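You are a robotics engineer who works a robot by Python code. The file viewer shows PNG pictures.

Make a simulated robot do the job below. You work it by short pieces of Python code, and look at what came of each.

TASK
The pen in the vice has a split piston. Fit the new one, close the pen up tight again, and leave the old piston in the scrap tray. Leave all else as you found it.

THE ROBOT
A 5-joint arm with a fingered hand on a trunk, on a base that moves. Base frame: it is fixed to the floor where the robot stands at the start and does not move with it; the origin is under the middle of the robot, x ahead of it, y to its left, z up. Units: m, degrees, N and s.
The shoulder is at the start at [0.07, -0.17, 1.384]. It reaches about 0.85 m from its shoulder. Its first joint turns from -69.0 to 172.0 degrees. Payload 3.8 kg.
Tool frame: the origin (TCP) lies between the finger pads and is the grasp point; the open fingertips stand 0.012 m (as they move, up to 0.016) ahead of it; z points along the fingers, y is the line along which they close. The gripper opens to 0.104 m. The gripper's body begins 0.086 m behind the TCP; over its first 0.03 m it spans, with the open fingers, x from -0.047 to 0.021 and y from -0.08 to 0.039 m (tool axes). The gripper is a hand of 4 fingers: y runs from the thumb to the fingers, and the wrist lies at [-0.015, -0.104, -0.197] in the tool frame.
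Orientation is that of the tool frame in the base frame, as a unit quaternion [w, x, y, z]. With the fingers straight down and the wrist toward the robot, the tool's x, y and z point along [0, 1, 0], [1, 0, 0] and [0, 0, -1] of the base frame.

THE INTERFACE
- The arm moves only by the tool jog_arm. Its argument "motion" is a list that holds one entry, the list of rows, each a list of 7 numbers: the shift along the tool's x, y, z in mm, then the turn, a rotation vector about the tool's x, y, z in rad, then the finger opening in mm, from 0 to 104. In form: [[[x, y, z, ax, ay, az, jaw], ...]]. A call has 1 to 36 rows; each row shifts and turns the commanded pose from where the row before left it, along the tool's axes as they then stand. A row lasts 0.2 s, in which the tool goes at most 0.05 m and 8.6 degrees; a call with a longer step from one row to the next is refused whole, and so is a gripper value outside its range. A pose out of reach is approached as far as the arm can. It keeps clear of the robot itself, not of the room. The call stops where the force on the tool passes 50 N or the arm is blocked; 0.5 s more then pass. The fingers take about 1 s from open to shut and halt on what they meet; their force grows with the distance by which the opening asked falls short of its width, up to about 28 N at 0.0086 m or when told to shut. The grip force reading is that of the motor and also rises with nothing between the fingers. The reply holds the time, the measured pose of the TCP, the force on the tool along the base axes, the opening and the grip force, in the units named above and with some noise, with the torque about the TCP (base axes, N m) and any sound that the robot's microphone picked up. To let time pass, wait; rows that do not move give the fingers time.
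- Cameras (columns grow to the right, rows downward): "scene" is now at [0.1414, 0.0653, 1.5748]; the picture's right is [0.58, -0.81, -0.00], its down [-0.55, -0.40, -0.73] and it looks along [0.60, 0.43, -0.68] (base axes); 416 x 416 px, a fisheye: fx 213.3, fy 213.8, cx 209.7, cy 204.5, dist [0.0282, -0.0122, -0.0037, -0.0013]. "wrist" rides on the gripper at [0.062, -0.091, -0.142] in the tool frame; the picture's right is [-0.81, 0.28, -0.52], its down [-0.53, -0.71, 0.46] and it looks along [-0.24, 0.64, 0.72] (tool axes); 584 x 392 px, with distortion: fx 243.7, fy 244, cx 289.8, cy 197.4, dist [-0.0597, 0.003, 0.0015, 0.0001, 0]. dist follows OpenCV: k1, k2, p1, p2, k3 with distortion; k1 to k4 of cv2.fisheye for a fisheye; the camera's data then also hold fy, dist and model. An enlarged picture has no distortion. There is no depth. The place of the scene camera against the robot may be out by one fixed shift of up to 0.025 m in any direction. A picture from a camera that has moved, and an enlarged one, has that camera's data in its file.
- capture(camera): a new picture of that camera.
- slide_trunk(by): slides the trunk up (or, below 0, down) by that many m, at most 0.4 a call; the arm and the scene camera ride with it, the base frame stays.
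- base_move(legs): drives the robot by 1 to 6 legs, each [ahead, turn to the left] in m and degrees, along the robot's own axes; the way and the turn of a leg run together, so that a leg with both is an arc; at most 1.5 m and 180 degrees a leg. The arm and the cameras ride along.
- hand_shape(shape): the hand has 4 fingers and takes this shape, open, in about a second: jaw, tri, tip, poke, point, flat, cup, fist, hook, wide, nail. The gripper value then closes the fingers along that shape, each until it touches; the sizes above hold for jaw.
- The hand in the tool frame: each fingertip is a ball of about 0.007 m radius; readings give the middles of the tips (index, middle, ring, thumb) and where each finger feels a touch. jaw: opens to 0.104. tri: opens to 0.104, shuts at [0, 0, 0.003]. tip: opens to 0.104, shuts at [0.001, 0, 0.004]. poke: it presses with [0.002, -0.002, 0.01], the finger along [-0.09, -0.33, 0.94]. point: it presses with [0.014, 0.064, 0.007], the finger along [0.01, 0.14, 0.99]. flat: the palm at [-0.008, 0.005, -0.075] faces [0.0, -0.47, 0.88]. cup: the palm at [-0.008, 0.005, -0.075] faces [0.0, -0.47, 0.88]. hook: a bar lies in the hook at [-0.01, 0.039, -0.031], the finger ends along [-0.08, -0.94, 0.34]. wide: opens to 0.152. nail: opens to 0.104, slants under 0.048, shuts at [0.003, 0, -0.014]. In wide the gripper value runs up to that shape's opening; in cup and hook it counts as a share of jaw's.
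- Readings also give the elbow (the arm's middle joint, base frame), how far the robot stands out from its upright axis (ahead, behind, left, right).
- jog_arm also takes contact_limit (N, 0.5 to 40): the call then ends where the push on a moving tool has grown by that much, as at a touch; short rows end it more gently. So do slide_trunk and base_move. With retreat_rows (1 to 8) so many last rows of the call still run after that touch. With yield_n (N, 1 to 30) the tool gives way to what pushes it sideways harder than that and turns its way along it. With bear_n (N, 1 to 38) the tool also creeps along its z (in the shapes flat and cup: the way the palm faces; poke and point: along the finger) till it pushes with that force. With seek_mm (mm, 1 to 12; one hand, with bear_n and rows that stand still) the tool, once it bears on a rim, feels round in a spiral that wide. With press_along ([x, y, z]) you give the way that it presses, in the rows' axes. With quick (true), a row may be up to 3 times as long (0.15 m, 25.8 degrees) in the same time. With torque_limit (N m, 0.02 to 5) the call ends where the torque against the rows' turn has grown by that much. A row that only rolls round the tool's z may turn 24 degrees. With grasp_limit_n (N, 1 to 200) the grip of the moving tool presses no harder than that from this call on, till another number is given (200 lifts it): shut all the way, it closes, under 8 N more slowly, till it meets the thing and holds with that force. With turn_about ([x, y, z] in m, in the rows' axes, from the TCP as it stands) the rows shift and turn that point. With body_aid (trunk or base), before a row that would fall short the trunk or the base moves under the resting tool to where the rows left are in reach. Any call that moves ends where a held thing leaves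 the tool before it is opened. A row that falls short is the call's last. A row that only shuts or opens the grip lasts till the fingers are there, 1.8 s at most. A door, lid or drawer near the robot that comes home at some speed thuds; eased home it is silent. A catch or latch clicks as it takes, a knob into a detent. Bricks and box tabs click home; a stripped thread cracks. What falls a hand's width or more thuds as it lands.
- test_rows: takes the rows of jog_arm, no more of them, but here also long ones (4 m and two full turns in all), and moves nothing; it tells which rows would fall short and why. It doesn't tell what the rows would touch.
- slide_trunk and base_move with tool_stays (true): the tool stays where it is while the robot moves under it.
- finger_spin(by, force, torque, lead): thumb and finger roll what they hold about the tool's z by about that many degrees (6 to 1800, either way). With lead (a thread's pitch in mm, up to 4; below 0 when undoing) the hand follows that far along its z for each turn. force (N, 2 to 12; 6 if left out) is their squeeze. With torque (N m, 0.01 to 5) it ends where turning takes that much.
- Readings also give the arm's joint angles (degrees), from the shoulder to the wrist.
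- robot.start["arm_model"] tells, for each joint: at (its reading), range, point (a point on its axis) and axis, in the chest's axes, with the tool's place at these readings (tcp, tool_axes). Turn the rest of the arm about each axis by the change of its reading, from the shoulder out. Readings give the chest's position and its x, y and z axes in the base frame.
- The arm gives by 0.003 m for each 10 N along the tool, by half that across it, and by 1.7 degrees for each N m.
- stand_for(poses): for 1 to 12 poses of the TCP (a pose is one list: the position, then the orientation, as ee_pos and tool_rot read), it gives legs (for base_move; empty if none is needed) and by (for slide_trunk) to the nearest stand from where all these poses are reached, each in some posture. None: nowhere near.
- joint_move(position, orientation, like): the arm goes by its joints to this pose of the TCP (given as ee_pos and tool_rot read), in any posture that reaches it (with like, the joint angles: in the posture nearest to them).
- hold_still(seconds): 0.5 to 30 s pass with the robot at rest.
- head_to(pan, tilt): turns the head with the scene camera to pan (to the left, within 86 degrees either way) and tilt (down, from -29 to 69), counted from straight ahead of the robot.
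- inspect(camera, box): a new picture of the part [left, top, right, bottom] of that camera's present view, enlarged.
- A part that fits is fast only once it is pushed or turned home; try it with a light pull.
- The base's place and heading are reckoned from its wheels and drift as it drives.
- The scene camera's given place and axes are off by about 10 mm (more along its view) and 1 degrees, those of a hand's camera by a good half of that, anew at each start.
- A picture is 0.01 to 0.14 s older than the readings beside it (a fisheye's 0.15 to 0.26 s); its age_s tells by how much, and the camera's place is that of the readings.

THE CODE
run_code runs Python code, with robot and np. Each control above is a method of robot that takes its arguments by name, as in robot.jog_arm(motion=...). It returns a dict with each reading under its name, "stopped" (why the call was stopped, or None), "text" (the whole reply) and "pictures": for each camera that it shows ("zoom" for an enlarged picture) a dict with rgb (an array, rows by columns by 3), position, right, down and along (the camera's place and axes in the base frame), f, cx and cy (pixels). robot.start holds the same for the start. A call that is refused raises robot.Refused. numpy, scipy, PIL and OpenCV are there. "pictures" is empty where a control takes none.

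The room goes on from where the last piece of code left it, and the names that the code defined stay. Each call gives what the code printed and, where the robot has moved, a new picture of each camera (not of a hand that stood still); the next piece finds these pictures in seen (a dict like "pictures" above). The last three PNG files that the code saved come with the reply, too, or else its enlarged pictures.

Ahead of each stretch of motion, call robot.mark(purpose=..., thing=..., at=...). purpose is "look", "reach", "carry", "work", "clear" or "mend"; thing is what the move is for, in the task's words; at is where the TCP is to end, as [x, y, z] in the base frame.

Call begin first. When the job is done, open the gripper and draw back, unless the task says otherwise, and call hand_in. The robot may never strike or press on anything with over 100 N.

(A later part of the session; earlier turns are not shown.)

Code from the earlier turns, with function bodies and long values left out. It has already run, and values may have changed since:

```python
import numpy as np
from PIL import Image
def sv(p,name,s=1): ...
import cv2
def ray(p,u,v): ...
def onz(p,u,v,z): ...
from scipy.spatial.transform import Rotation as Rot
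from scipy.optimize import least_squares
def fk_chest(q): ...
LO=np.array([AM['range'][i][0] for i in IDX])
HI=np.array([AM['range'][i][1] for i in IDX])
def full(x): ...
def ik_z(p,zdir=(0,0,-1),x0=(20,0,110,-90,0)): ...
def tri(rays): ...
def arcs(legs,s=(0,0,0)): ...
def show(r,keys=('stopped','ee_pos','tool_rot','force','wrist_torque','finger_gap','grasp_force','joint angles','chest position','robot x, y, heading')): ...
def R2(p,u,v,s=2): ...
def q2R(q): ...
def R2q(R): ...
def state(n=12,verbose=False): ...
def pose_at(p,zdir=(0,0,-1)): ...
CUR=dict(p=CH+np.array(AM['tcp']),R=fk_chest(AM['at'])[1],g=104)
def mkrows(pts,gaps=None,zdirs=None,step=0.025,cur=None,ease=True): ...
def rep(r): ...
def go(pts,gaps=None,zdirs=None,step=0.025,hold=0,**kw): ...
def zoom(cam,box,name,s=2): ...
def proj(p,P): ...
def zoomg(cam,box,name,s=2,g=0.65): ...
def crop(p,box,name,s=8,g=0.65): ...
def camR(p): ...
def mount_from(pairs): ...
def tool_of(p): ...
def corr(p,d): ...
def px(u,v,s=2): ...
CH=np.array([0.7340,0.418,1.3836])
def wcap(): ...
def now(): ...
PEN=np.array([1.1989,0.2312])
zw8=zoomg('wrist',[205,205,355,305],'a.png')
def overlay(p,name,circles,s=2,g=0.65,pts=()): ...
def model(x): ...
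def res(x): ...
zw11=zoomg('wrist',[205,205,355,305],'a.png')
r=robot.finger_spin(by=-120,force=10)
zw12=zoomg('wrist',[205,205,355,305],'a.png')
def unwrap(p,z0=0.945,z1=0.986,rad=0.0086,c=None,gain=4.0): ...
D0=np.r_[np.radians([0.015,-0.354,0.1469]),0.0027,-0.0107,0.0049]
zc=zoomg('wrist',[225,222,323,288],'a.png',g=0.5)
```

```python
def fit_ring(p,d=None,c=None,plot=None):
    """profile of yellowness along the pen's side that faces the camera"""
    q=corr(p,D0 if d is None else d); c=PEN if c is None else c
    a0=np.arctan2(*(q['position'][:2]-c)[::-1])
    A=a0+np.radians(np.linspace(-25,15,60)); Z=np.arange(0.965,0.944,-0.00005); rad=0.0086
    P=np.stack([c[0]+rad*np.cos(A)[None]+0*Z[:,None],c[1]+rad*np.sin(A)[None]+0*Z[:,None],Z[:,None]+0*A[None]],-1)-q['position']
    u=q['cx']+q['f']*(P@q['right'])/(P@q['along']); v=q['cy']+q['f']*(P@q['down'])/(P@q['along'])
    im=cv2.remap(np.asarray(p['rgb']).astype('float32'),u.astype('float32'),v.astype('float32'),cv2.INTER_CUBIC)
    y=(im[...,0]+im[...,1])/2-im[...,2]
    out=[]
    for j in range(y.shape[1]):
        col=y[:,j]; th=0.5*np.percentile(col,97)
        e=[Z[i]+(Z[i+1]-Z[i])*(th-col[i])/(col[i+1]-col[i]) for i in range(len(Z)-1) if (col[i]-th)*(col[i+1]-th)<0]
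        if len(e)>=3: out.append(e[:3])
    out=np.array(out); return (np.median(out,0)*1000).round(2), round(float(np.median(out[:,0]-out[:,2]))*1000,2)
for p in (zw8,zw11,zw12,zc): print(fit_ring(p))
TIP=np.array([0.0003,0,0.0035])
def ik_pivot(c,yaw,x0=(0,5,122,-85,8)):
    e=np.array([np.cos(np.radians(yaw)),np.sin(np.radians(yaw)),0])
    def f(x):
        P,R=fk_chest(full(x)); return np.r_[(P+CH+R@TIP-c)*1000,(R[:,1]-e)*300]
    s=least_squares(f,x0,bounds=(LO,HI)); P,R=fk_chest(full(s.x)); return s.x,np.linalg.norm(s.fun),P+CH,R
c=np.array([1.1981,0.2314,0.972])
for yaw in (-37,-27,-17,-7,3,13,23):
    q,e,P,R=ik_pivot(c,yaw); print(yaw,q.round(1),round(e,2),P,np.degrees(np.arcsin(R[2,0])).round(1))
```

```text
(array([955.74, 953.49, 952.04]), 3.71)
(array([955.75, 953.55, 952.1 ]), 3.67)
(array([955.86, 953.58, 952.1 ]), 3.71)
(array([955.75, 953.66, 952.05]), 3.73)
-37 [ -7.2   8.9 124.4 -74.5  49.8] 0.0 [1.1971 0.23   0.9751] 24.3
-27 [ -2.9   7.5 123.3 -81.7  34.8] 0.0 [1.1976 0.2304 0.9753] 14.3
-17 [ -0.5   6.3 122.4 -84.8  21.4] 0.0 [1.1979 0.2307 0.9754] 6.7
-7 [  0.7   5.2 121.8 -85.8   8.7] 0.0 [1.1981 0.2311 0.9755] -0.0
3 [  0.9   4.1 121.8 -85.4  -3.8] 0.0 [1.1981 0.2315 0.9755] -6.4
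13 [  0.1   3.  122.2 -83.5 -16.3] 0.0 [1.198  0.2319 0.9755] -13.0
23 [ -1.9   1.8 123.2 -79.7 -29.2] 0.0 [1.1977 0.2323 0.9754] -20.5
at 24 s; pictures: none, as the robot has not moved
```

```python
def sync(g=None):
    p,R=now(); CUR['p']=p; CUR['R']=pose_at(p)
    if g is not None: CUR['g']=g
def rows_poses(poses):
    rows=[];p0,R0=CUR['p'],CUR['R']
    for p,R,g in poses:
        rows.append([float(v) for v in [*(R0.T@(p-p0)*1000).round(3),*Rot.from_matrix(R0.T@R).as_rotvec().round(5),g]]); p0,R0=p,R
    return rows,dict(p=p0,R=R0,g=poses[-1][2])
def gop(seq,test=False,**kw):
    poses=[(*ik_pivot(np.array(c),y)[2:],g) for c,y,g in seq]
    rows,end=rows_poses(poses)
    if test: print(np.array(rows)); print(robot.test_rows(motion=[rows])['text']); return
    r=robot.jog_arm(motion=[rows],**kw); CUR.update(end)
    if r['stopped']: p,R=now(); CUR.update(p=p,R=R)
    rep(r); return r
sync(20)
c=np.array([1.1980,0.2315,0.9718])
gop([(c,-13,26),(c,-19,26),(c,-19,0),(c,-15,0),(c,-10,0),(c,-5,0),(c,0,0),(c,5,0)],test=True)
r=gop([(c,-13,26),(c,-19,26),(c,-19,26),(c,-19,0),(c,-19,0),(c,-19,0)],grasp_limit_n=22)
zc1=zoomg('wrist',[205,205,355,305],'a.png')
```

```text
[[-0.468  -0.061   0.071  -0.0036  0.0687  0.1056 26.    ]
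 [-0.249  -0.083   0.031  -0.011   0.0726  0.1042 26.    ]
 [ 0.      0.      0.      0.      0.      0.      0.    ]
 [ 0.173   0.043  -0.01    0.0081 -0.049  -0.0693  0.    ]
 [ 0.206   0.037  -0.011   0.0055 -0.0583 -0.0871  0.    ]
 [ 0.199   0.019  -0.011   0.0005 -0.0564 -0.0873  0.    ]
 [ 0.195   0.002  -0.011  -0.0044 -0.0557 -0.0872  0.    ]
 [ 0.196  -0.015  -0.011  -0.0092 -0.056  -0.0868  0.    ]]
every row is in reach
fingertips at the last pose, as now bent (base frame): [[1.213, 0.239, 0.97], [1.195, 0.23, 1.027], [1.193, 0.214, 1.038], [1.181, 0.225, 0.973]]
stop: None | p [1.1976 0.231  0.9753] cmd [1.1977 0.2308 0.9752] | z [ 0.048  0.128 -0.991] yaw -18.8 cmd -19.0 | F [1.0, -0.2, -0.7] T [-0.02, -0.01, 0.0] gap 0.0123 grip 12.6 chest [0.7341, 0.4182, 1.3835]
    {'mean force': [0.48, -0.53, -0.02], 'fingertips': [[0.0008, 0.0126, 0.0047], [-0.0092, -0.0025, -0.0551], [-0.0257, -0.0057, -0.0626], [0.0003, -0.0143, 0.0037]], 'touch': [[0.0012, 0.009, 0.0043], None, None, [0.0016, -0.0088, 0.0035]], "joints allow a turn about the tool's z of": [0.0, 0.0]} [-1.1, 6.7, 0.0, 122.6, 0.0, -84.0, 23.9]
at 26 s; pictures: scene, wrist, a.png
```

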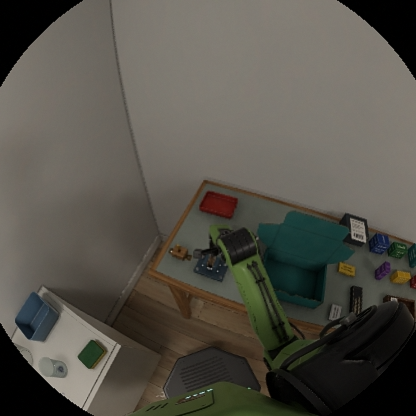

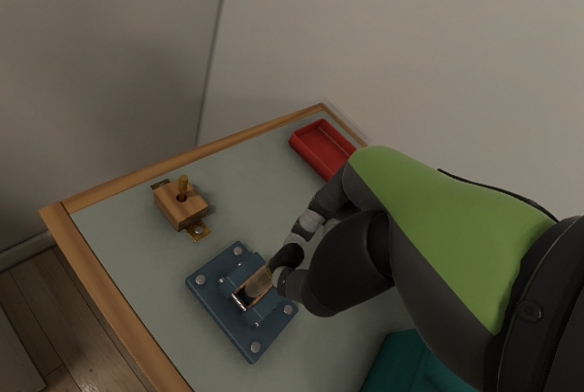

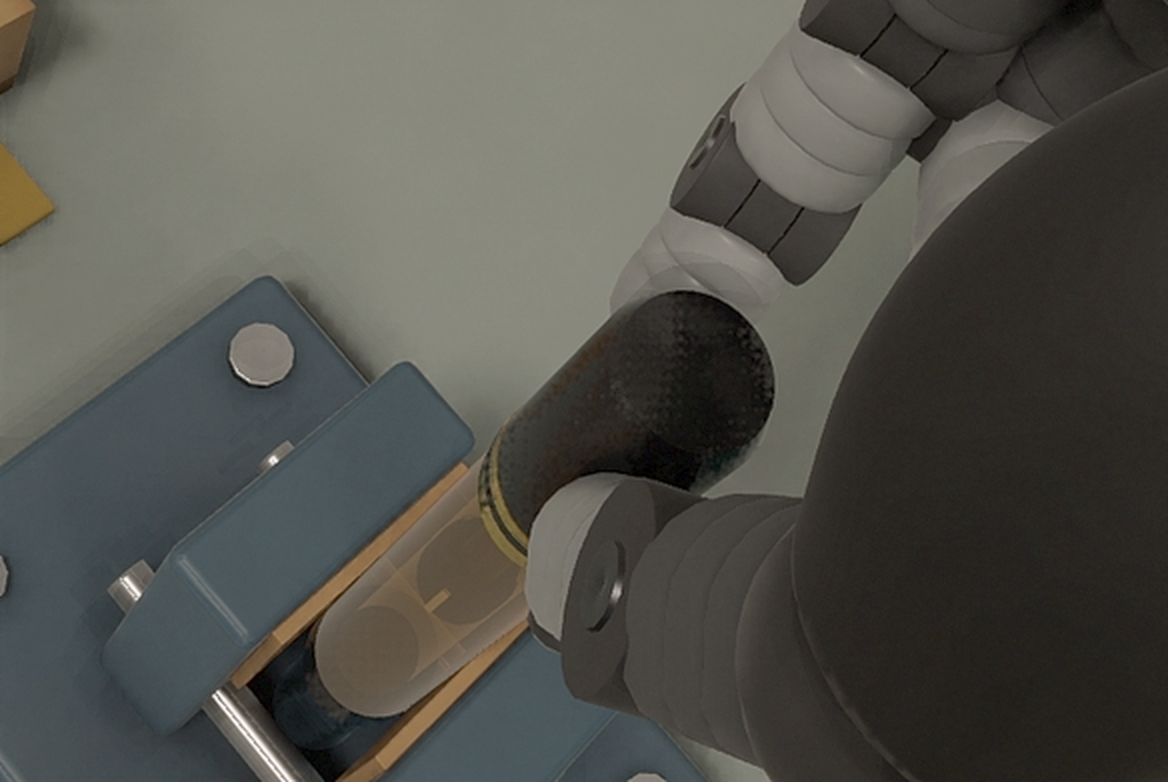

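```python
for y in (-13,-7,-1,5):
    r=gop([(c,y-3,0),(c,y,0)],grasp_limit_n=25)
    if r['stopped'] or abs(r['wrist_torque'][2])>0.35: break
zc2=zoomg('wrist',[205,205,355,305],'a.png')
```

```text
stop: None | p [1.1979 0.2311 0.9752] cmd [1.1979 0.231  0.9753] | z [ 0.015  0.068 -0.998] yaw -13.3 cmd -13.0 | F [0.1, -1.3, 0.6] T [-0.01, -0.06, -0.04] gap 0.0115 grip 19.2 chest [0.734, 0.4181, 1.3835]
    {'fingertips': [[0.0008, 0.0126, 0.0047], [-0.0086, -0.0013, -0.0594], [-0.0246, -0.0039, -0.0661], [0.0007, -0.0146, 0.0025]], 'touch': [[-0.0004, 0.0088, 0.0032], None, None, [0.0004, -0.0094, 0.0029]], "joints allow a turn about the tool's z of": [0.0, 0.0]} [0.1, 6.0, 0.0, 122.0, 0.0, -85.5, 16.6]
stop: None | p [1.1978 0.2306 0.9751] cmd [1.198  0.2312 0.9753] | z [-0.001  0.002 -1.   ] yaw -7.2 cmd -7.0 | F [-1.0, -2.5, 0.6] T [-0.01, -0.03, -0.1] gap 0.0112 grip 24.7 chest [0.7341, 0.4178, 1.3835]
    {'fingertips': [[0.001, 0.012, 0.0035], [-0.0086, -0.0013, -0.0594], [-0.0246, -0.0039, -0.0661], [0.0017, -0.0129, 0.0026]], 'touch': [[0.0015, 0.0089, 0.0047], None, None, [0.0022, -0.0085, 0.0021]], "joints allow a turn about the tool's z of": [0.0, 0.0]} [0.6, 5.4, 0.0, 121.8, 0.0, -85.8, 9.0]
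stop: None | p [1.1976 0.2305 0.9752] cmd [1.198  0.2314 0.9753] | z [-0.001 -0.062 -0.998] yaw -1.7 cmd -1.0 | F [2.2, -4.4, 1.4] T [0.0, -0.03, -0.12] gap 0.0113 grip 25.0 chest [0.7351, 0.4172, 1.3845]
    {'fingertips': [[0.0009, 0.0122, 0.0041], [-0.0086, -0.0013, -0.0594], [-0.0246, -0.0039, -0.0661], [0.0031, -0.0132, 0.0018]], 'touch': [[0.0017, 0.0094, 0.0047], None, None, [0.0033, -0.0085, 0.0013]], "joints allow a turn about the tool's z of": [0.0, 0.0]} [0.8, 4.8, 0.0, 121.8, 0.0, -85.7, 2.0]
stop: None | p [1.1975 0.2307 0.9754] cmd [1.198  0.2317 0.9753] | z [ 0.013 -0.136 -0.991] yaw 5.0 cmd 5.0 | F [1.9, -4.0, -0.5] T [0.02, -0.07, -0.13] gap 0.011 grip 25.2 chest [0.7347, 0.4174, 1.3845]
    {'fingertips': [[0.0009, 0.0122, 0.0041], [-0.0086, -0.0013, -0.0594], [-0.0246, -0.0039, -0.0661], [0.0026, -0.012, 0.002]], 'touch': [[0.001, 0.0087, 0.0038], None, None, [0.0023, -0.0076, 0.0019]], "joints allow a turn about the tool's z of": [0.0, 0.0]} [0.7, 4.1, 0.0, 121.9, 0.0, -85.0, -6.2]
at 30 s; pictures: scene, wrist, a.png
```

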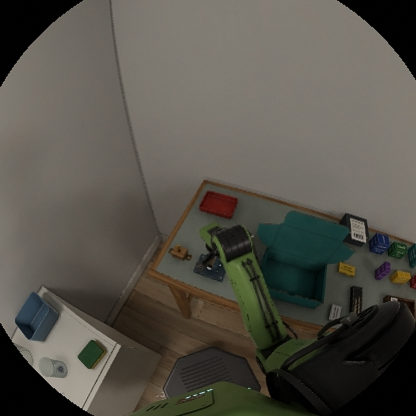

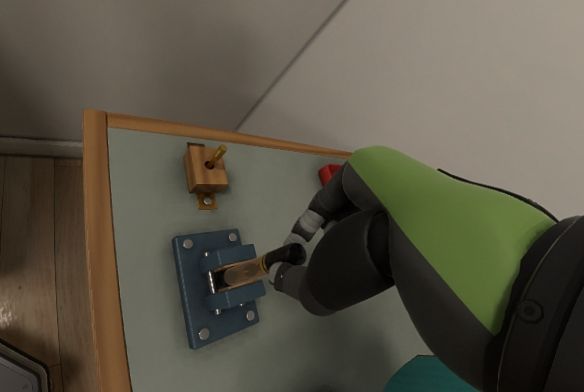

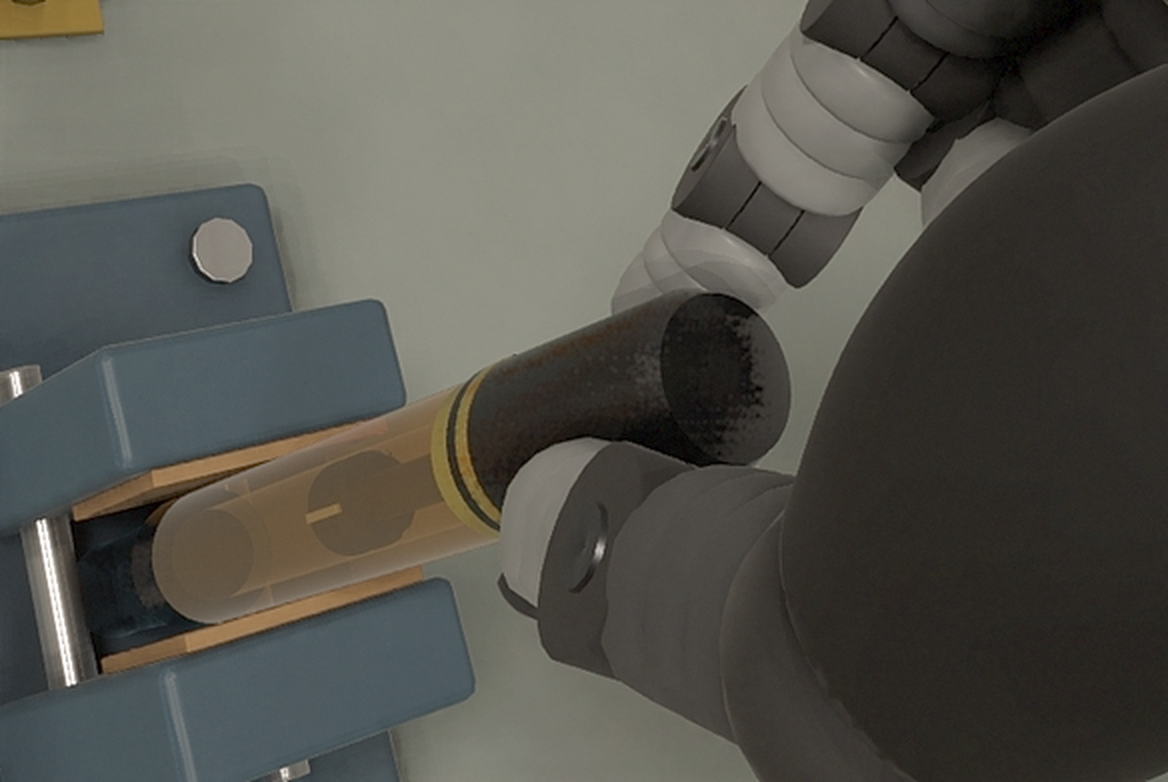

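```python
for y in (12,19):
    r=gop([(c,y-3.5,0),(c,y,0)],grasp_limit_n=25)
    if r['stopped'] or abs(r['wrist_torque'][2])>0.35: break
zc3=zoomg('wrist',[205,205,355,305],'a.png')
for p in (zc1,zc2,zc3): print(fit_ring(p))
```

```text
stop: None | p [1.1979 0.2315 0.9752] cmd [1.1979 0.2319 0.9753] | z [ 0.044 -0.208 -0.977] yaw 11.7 cmd 12.0 | F [0.7, -3.1, 0.0] T [0.06, -0.07, -0.08] gap 0.0109 grip 25.1 chest [0.7351, 0.4173, 1.3845]
    {'fingertips': [[0.0009, 0.0122, 0.0041], [-0.0086, -0.0013, -0.0594], [-0.0246, -0.0039, -0.0661], [0.0017, -0.013, 0.0015]], 'touch': [[0.0016, 0.0093, 0.0032], None, None, [0.0018, -0.0078, 0.0019]], "joints allow a turn about the tool's z of": [0.0, 0.0]} [0.2, 3.2, 0.0, 122.2, 0.0, -83.9, -14.6]
stop: None | p [1.1977 0.232  0.9744] cmd [1.1978 0.2322 0.9752] | z [ 0.097 -0.279 -0.955] yaw 18.8 cmd 19.0 | F [1.3, -1.2, -0.6] T [0.11, -0.1, 0.0] gap 0.0108 grip 24.4 chest [0.7344, 0.4183, 1.3836]
    {'fingertips': [[0.0018, 0.0128, 0.0042], [-0.0086, -0.0013, -0.0594], [-0.0246, -0.0039, -0.0661], [-0.0023, -0.0136, 0.0014]], 'touch': [[-0.0003, 0.0089, 0.0036], None, None, [-0.0022, -0.0082, 0.0023]], "joints allow a turn about the tool's z of": [0.0, 0.0]} [-1.0, 2.2, 0.0, 122.7, 0.0, -81.4, -23.7]
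(array([955.48, 953.3 , 951.8 ]), 3.65)
(array([959.4 , 957.23, 955.75]), 3.64)
(array([957.42, 955.47, 953.78]), 3.71)
at 31 s; pictures: scene, wrist, a.png
```

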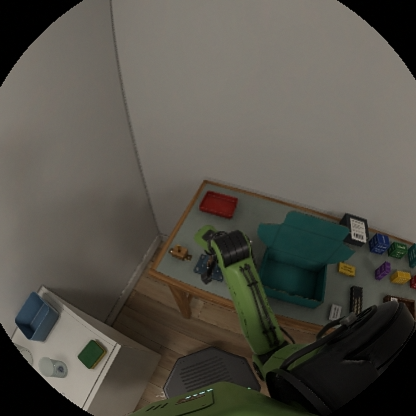

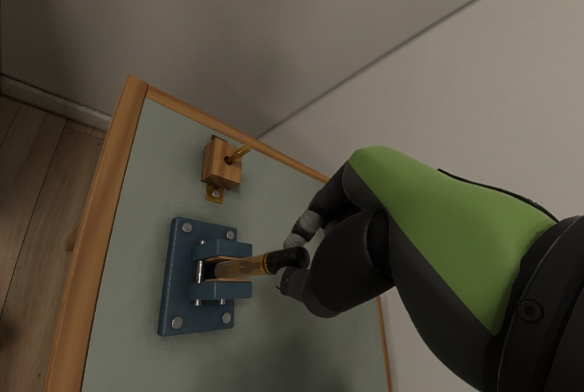

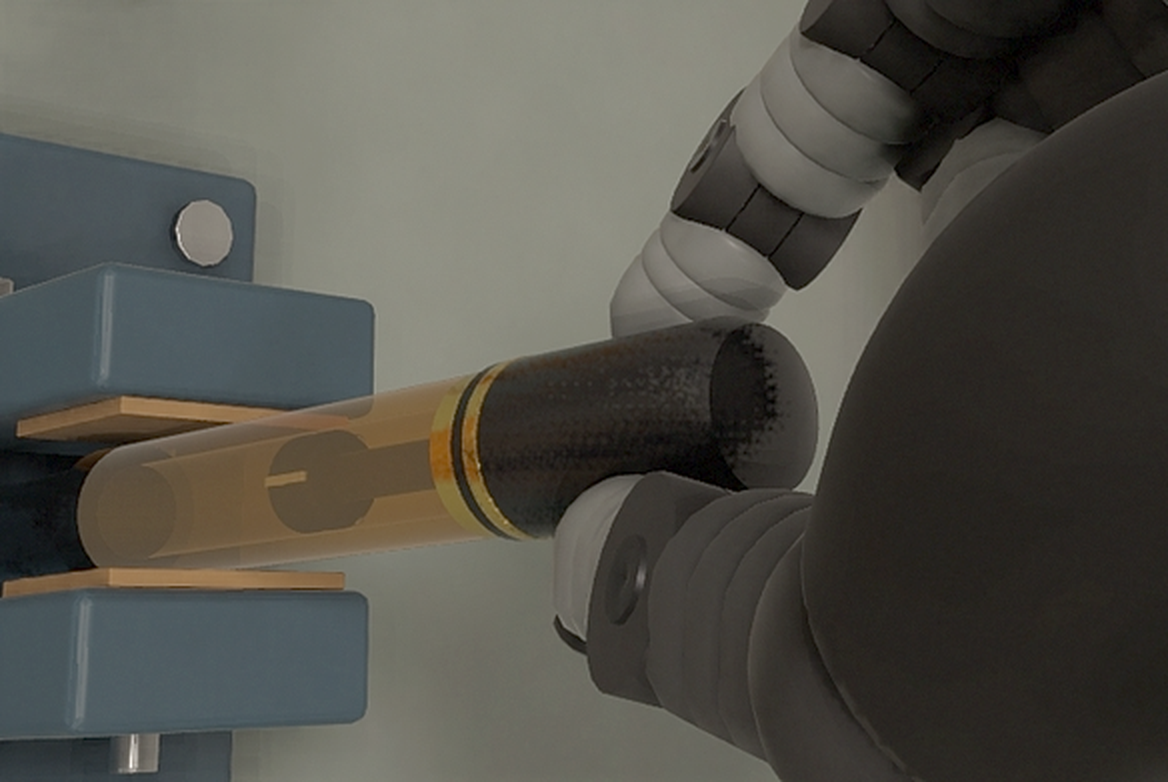

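```python
r=gop([(c,19,24),(c,12.5,25),(c,6,25),(c,-0.5,25),(c,-7,24)],grasp_limit_n=8)
r=robot.finger_spin(by=-720,force=5,lead=-1.0); rep(r)
print(now())
zc4=zoomg('wrist',[205,205,355,305],'a.png')
```

```text
stop: None | p [1.1959 0.2314 0.9758] cmd [1.198  0.2312 0.9753] | z [ 0.003  0.003 -1.   ] yaw -7.1 cmd -7.0 | F [-0.7, -1.5, -0.2] T [0.01, 0.01, 0.03] gap 0.0257 grip 0.0 chest [0.7341, 0.4182, 1.3836]
    {'fingertips': [[0.0014, 0.019, 0.0047], [-0.0085, -0.0041, -0.0482], [-0.0246, -0.007, -0.0547], [0.0001, -0.0199, 0.002]], "joints allow a turn about the tool's z of": [0.0, 0.0]} [0.5, 5.3, 0.0, 122.0, 0.0, -85.7, 8.8]
stop: the wrist has no room to roll | p [1.1963 0.231  0.9755] cmd [1.198  0.2312 0.9753] | z [ 0.  0. -1.] yaw -7.0 cmd -7.0 | F [0.9, -0.3, 0.3] T [-0.01, 0.02, -0.03] gap 0.0108 grip 4.9 chest [0.7344, 0.4182, 1.3836]
    {'mean force': [1.25, -0.64, -0.02], 'fingertips': [[0.0009, 0.0139, 0.0032], [-0.0073, -0.0027, -0.0566], [-0.0256, -0.0051, -0.0637], [-0.0005, -0.0138, 0.0027]], 'touch': [[0.0009, 0.0087, 0.0042], None, None, [0.0006, -0.0082, 0.003]], 'fingers rolled': 0.0, 'strokes': 0} [0.6, 5.3, 0.0, 121.9, 0.0, -85.8, 8.7]
(array([1.1976, 0.2306, 0.9753]), array([[ 0.123 ,  0.9924, -0.0015],
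       [ 0.9924, -0.123 , -0.0006],
       [-0.0008, -0.0014, -1.    ]]))
at 37 s; pictures: scene, wrist, a.png
```

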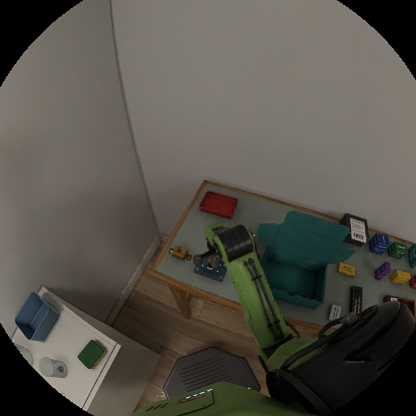

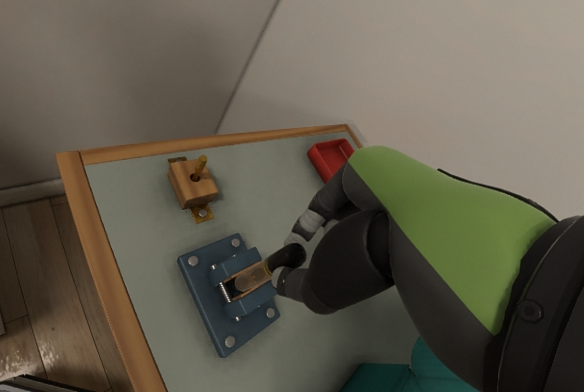

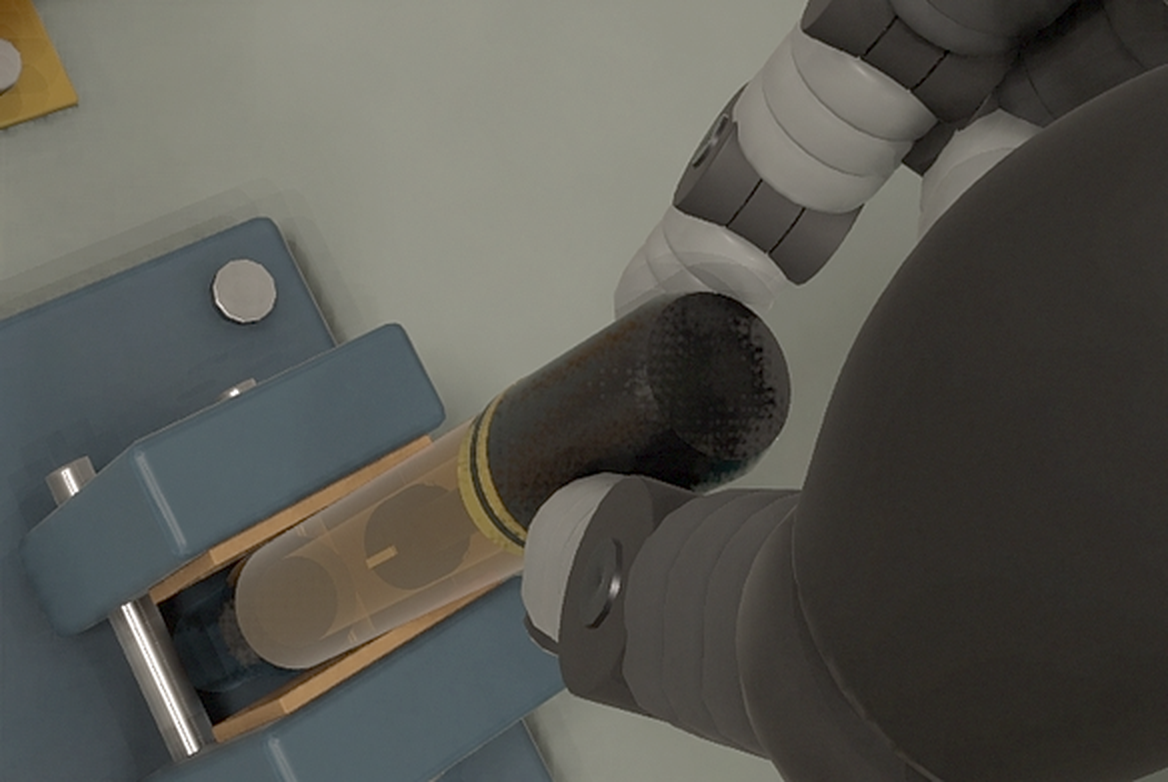

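```python
r=robot.finger_spin(by=-720,force=5); rep(r); print(r['clock'])
print(now())
zc5=zoomg('wrist',[205,205,355,305],'a.png')
print(fit_ring(zc4),fit_ring(zc5))
Image.fromarray(np.hstack([unwrap(zc4,gain=2.5),unwrap(zc5,gain=2.5)])).save('b.png')
```

```text
stop: None | p [1.1958 0.2311 0.9756] cmd [1.198  0.2312 0.9753] | z [ 0.  0. -1.] yaw -7.0 cmd -7.0 | F [-0.3, 0.1, -0.2] T [0.01, 0.0, -0.04] gap 0.012 grip 0.1 chest [0.7341, 0.4184, 1.3836]
    {'fingertips': [[0.0058, 0.0174, 0.0054], [-0.0076, -0.0034, -0.0496], [-0.0245, -0.0059, -0.0566], [-0.0057, -0.0158, 0.0046]], 'fingers rolled': -472.0, 'strokes': 12} [0.5, 5.3, 0.0, 121.9, 0.0, -85.9, 8.7]
61.1
(array([1.197 , 0.2307, 0.9753]), array([[ 0.1228,  0.9924, -0.0019],
       [ 0.9924, -0.1228, -0.0007],
       [-0.001 , -0.0018, -1.    ]]))
(array([956.68, 954.47, 953.  ]), 3.7) (array([958.84, 956.62, 953.32]), 5.53)
at 61 s; pictures: scene, wrist, a.png, b.png
```

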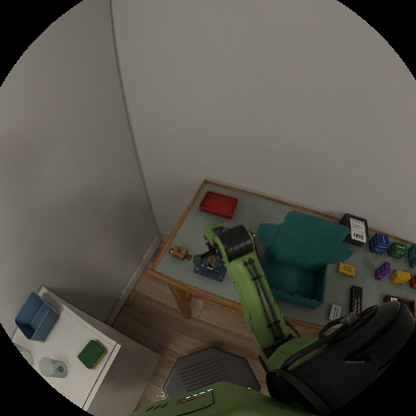

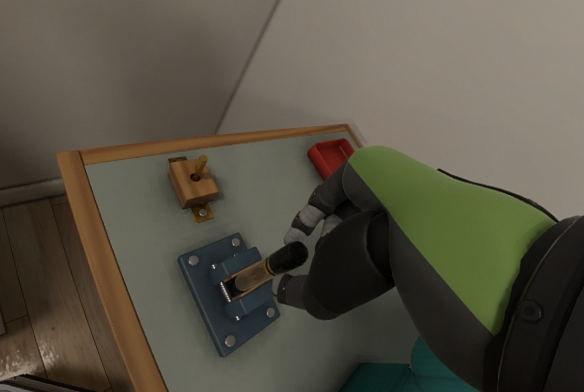

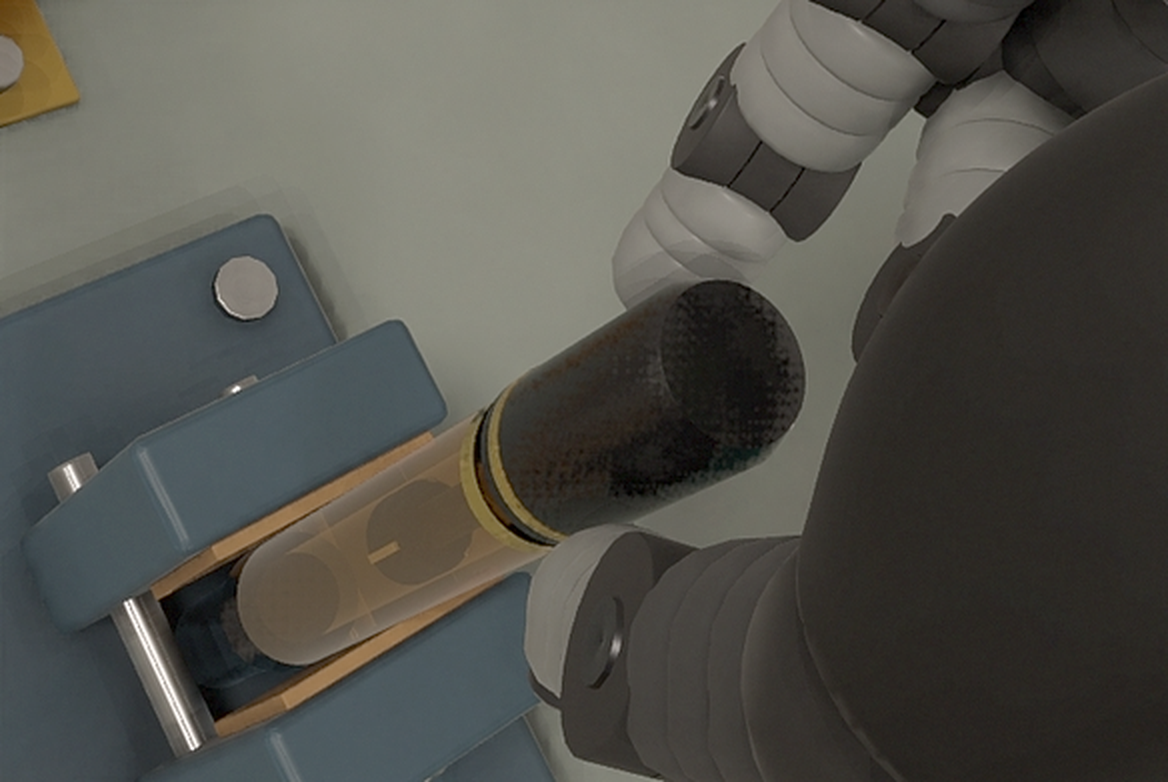

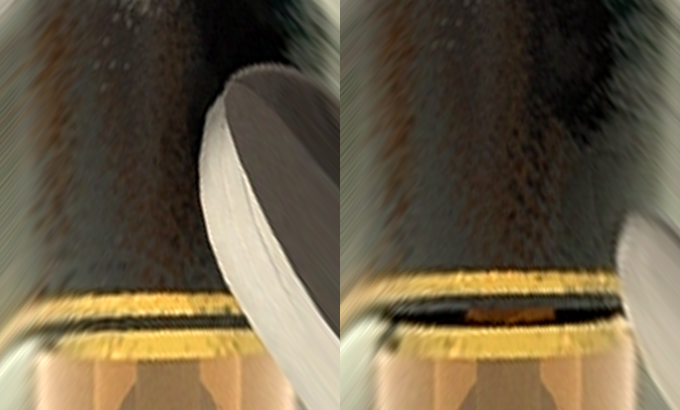

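```python
r=robot.finger_spin(by=-240,force=5); rep(r); print(r['clock'])
zc6=zoomg('wrist',[205,205,355,305],'a.png')
print(fit_ring(zc6))
Image.fromarray(np.hstack([unwrap(zc4,gain=2.5),unwrap(zc5,gain=2.5),unwrap(zc6,gain=2.5)])).save('b.png')
```

```text
stop: None | p [1.1958 0.2311 0.9756] cmd [1.198  0.2312 0.9753] | z [ 0.  0. -1.] yaw -7.0 cmd -7.0 | F [-1.3, -1.2, 0.0] T [0.04, 0.01, 0.01] gap 0.0216 grip 0.1 chest [0.7342, 0.4184, 1.3836]
    {'mean force': [0.48, -0.3, 0.23], 'fingertips': [[0.0004, 0.0178, 0.004], [-0.0076, -0.0034, -0.0496], [-0.0245, -0.0059, -0.0566], [0.0001, -0.0191, 0.0032]], 'fingers rolled': -238.0, 'strokes': 9} [0.5, 5.3, 0.0, 121.9, 0.0, -85.9, 8.7]
81.8
(array([959.78, 957.53, 955.87]), 3.91)
at 82 s; pictures: scene, wrist, a.png, b.png
```

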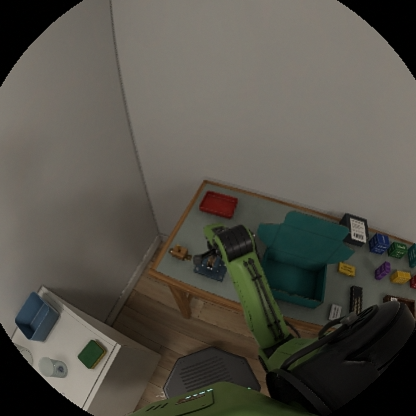

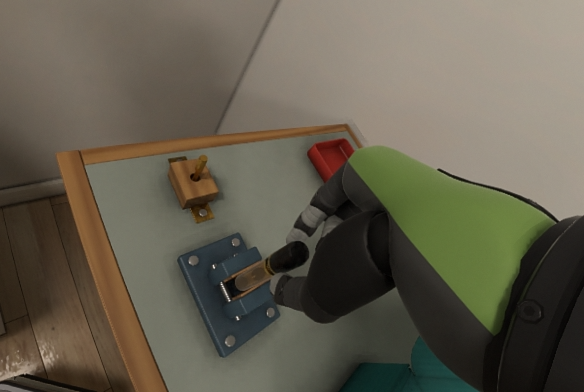

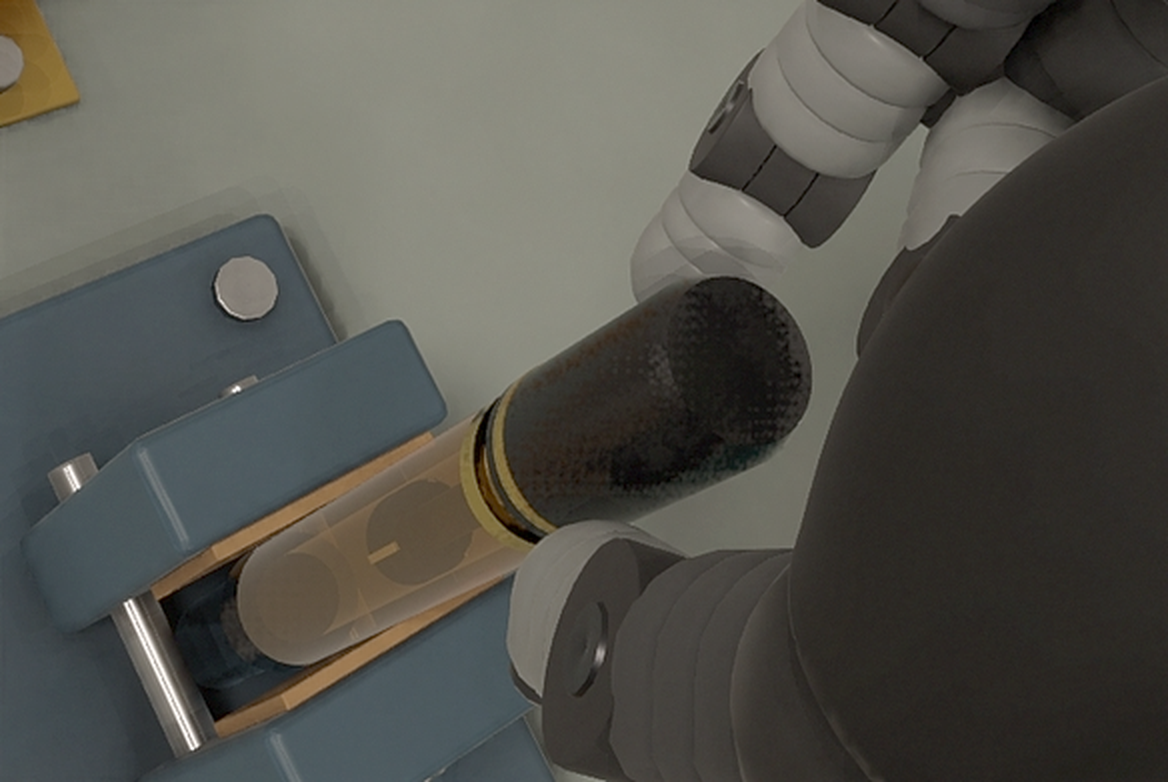

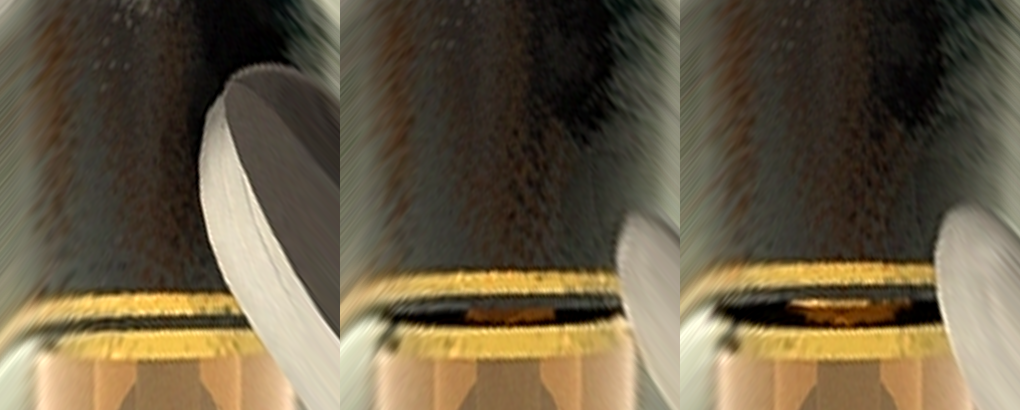

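```python
r=robot.finger_spin(by=-600,force=5); rep(r); print(r['clock'])
zc7=zoomg('wrist',[205,205,355,305],'a.png')
print(fit_ring(zc7))
Image.fromarray(np.hstack([unwrap(zc5,gain=2.5),unwrap(zc6,gain=2.5),unwrap(zc7,gain=2.5)])).save('b.png')
```

```text
stop: None | p [1.1958 0.2312 0.9756] cmd [1.198  0.2312 0.9753] | z [ 0.  0. -1.] yaw -7.0 cmd -7.0 | F [-0.1, -1.1, 0.5] T [0.03, 0.02, -0.02] gap 0.0166 grip 0.1 chest [0.7341, 0.4184, 1.3836]
    {'mean force': [1.32, -0.42, 0.08], 'fingertips': [[0.0085, 0.0169, 0.0045], [-0.0086, -0.0033, -0.0501], [-0.0253, -0.0071, -0.0577], [-0.0082, -0.0166, 0.003]], 'fingers rolled': -522.0, 'strokes': 12} [0.5, 5.3, 0.0, 121.9, 0.0, -85.9, 8.7]
108.4
(array([960.45, 958.21, 956.6 ]), 3.85)
at 109 s; pictures: scene, wrist, a.png, b.png
```

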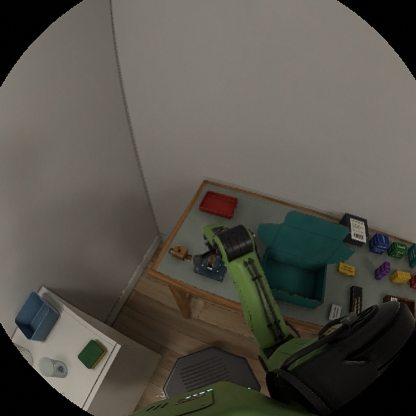

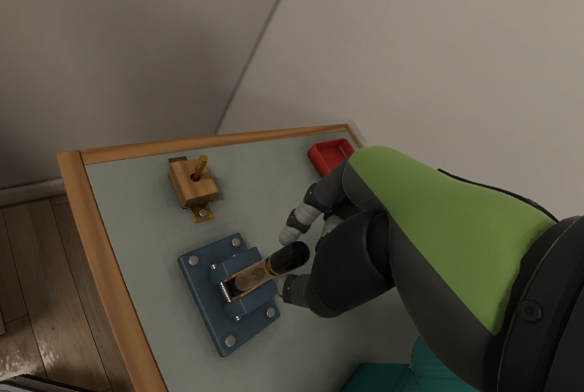

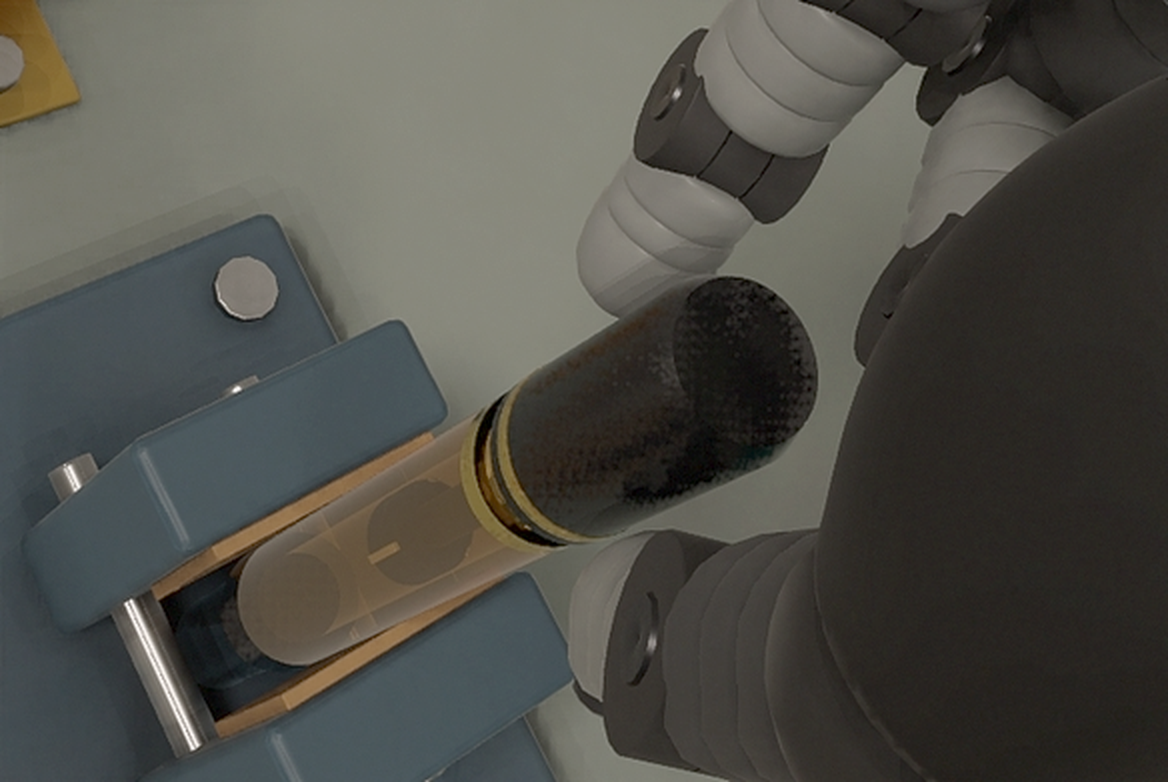

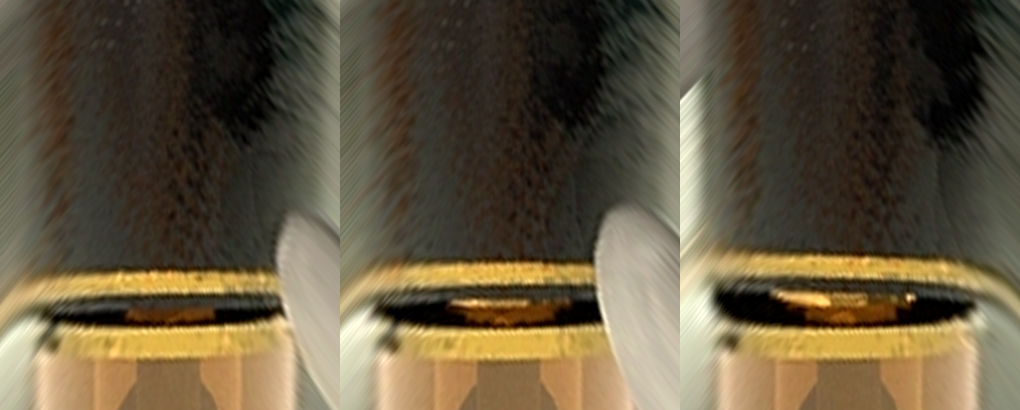

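```python
robot.mark(purpose='carry',thing="pen's end cap",at=[1.35,0.27,0.866])
r=robot.jog_arm(motion=[[[0,0,0,0,0,0,0],[0,0,0,0,0,0,0]]],grasp_limit_n=8); CUR['g']=0; rep(r)
zg=zoomg('wrist',[205,205,355,305],'a.png'); CAPGRIP=now(); print(CAPGRIP[0])
p=CUR['p'].copy()
r=go([p+[0,0,0.006],p+[0,0,0.045]],step=[0.003,0.008],contact_limit=4)
zl=zoomg('wrist',[190,215,355,325],'b.png'); print(now()[0])
```

```text
stop: None | p [1.1964 0.2311 0.9756] cmd [1.198  0.2312 0.9753] | z [ 0.  0. -1.] yaw -7.0 cmd -7.0 | F [1.5, -0.3, -0.1] T [-0.02, -0.02, 0.03] gap 0.0092 grip 8.2 chest [0.7345, 0.4183, 1.3836]
    {'mean force': [0.91, -0.55, -0.01], 'fingertips': [[0.0001, 0.013, 0.0047], [-0.0092, -0.0031, -0.053], [-0.0251, -0.0058, -0.0609], [0.0, -0.0149, 0.0035]], 'touch': [[0.0009, 0.0084, 0.0049], None, None, [0.001, -0.009, 0.0033]], "joints allow a turn about the tool's z of": [0.0, 0.0]} [0.6, 5.3, 0.0, 121.9, 0.0, -85.8, 8.7]
[1.1976 0.2307 0.9754]
stop: None | p [1.1979 0.2299 1.0185] cmd [1.198  0.2312 1.0203] | z [-0.002 -0.004 -1.   ] yaw -7.6 cmd -7.7 | F [-0.5, 0.5, 0.6] T [0.01, -0.01, -0.02] gap 0.0094 grip 7.7 chest [0.7341, 0.4184, 1.3836]
    {'fingertips': [[0.0001, 0.013, 0.0047], [-0.0094, -0.0015, -0.0591], [-0.0254, -0.0037, -0.0649], [0.0, -0.0149, 0.0035]], 'touch': [[0.001, 0.0096, 0.0044], None, None, [0.001, -0.0089, 0.0027]], "joints allow a turn about the tool's z of": [0.0, 0.0]} [4.7, 5.6, 0.0, 127.4, 0.0, -95.5, 8.9]
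[1.1981 0.23   1.02  ]
at 112 s; pictures: scene, wrist, a.png, b.png
```

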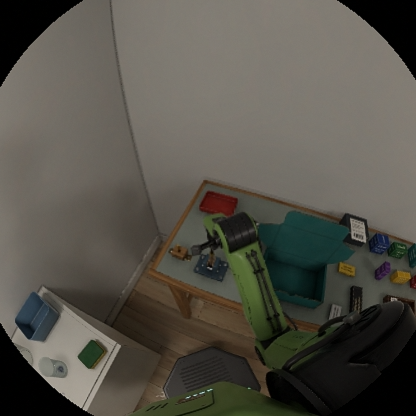

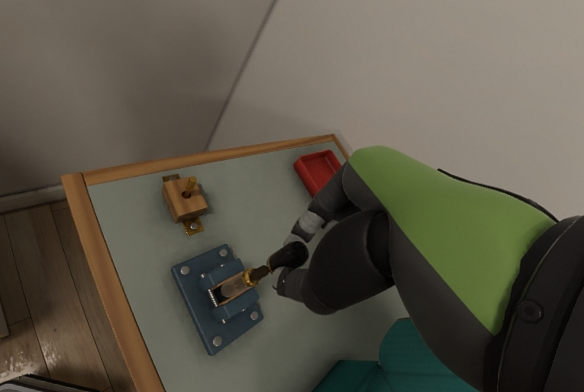

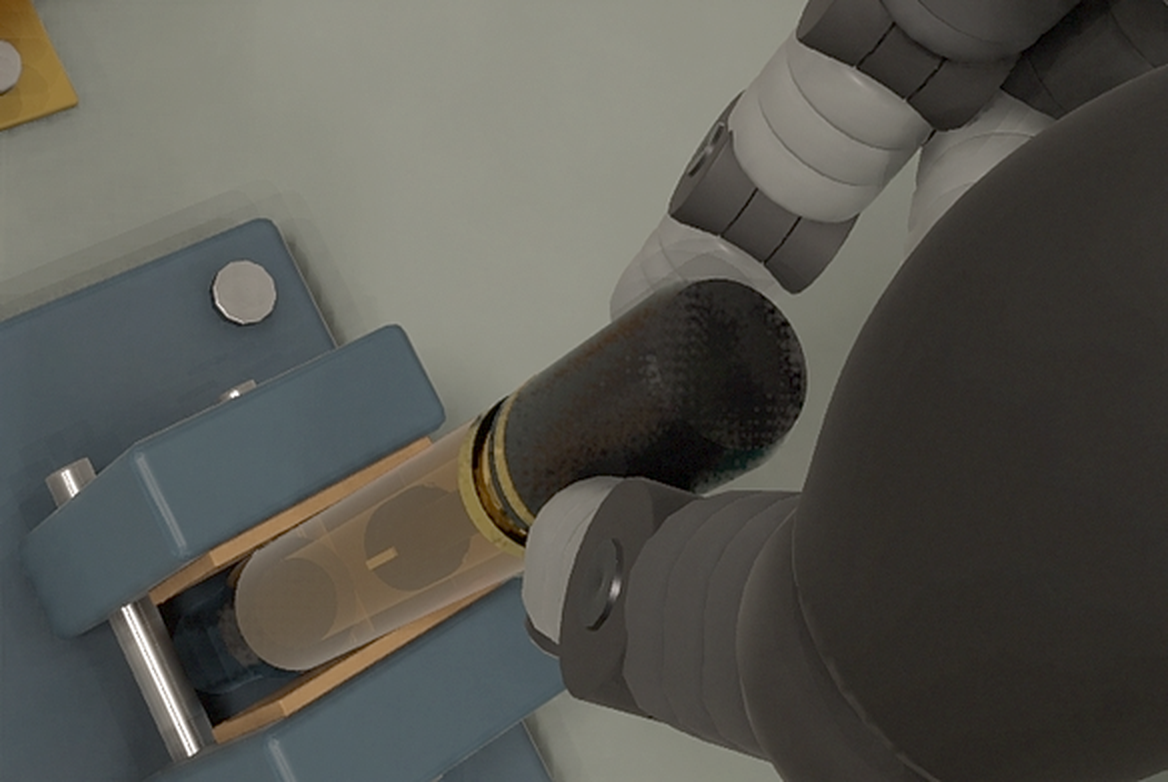

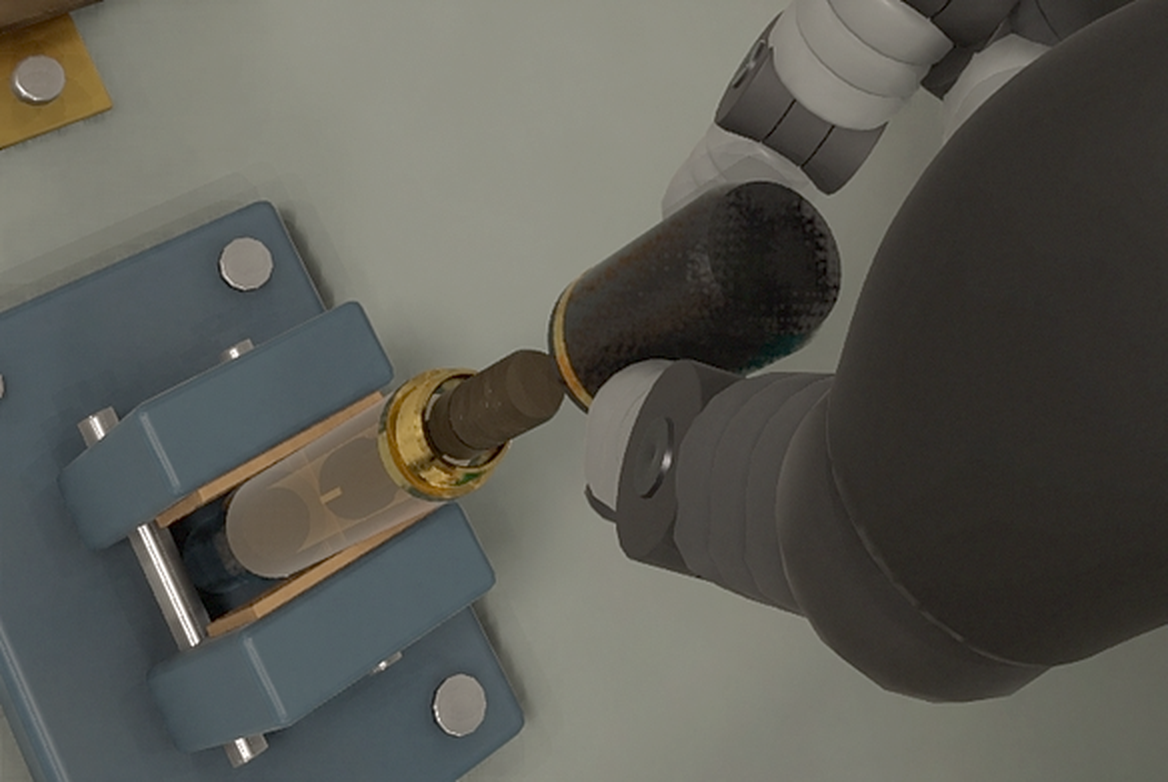

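```python
zm=zoomg('wrist',[205,240,303,306],'a.png',g=0.55)
zsm=zoomg('scene',[196,236,231,271],'b.png')
zall=zoomg('wrist',[140,215,350,356],'c.png')
```

```text
at 112 s; pictures: a.png, b.png, c.png
```

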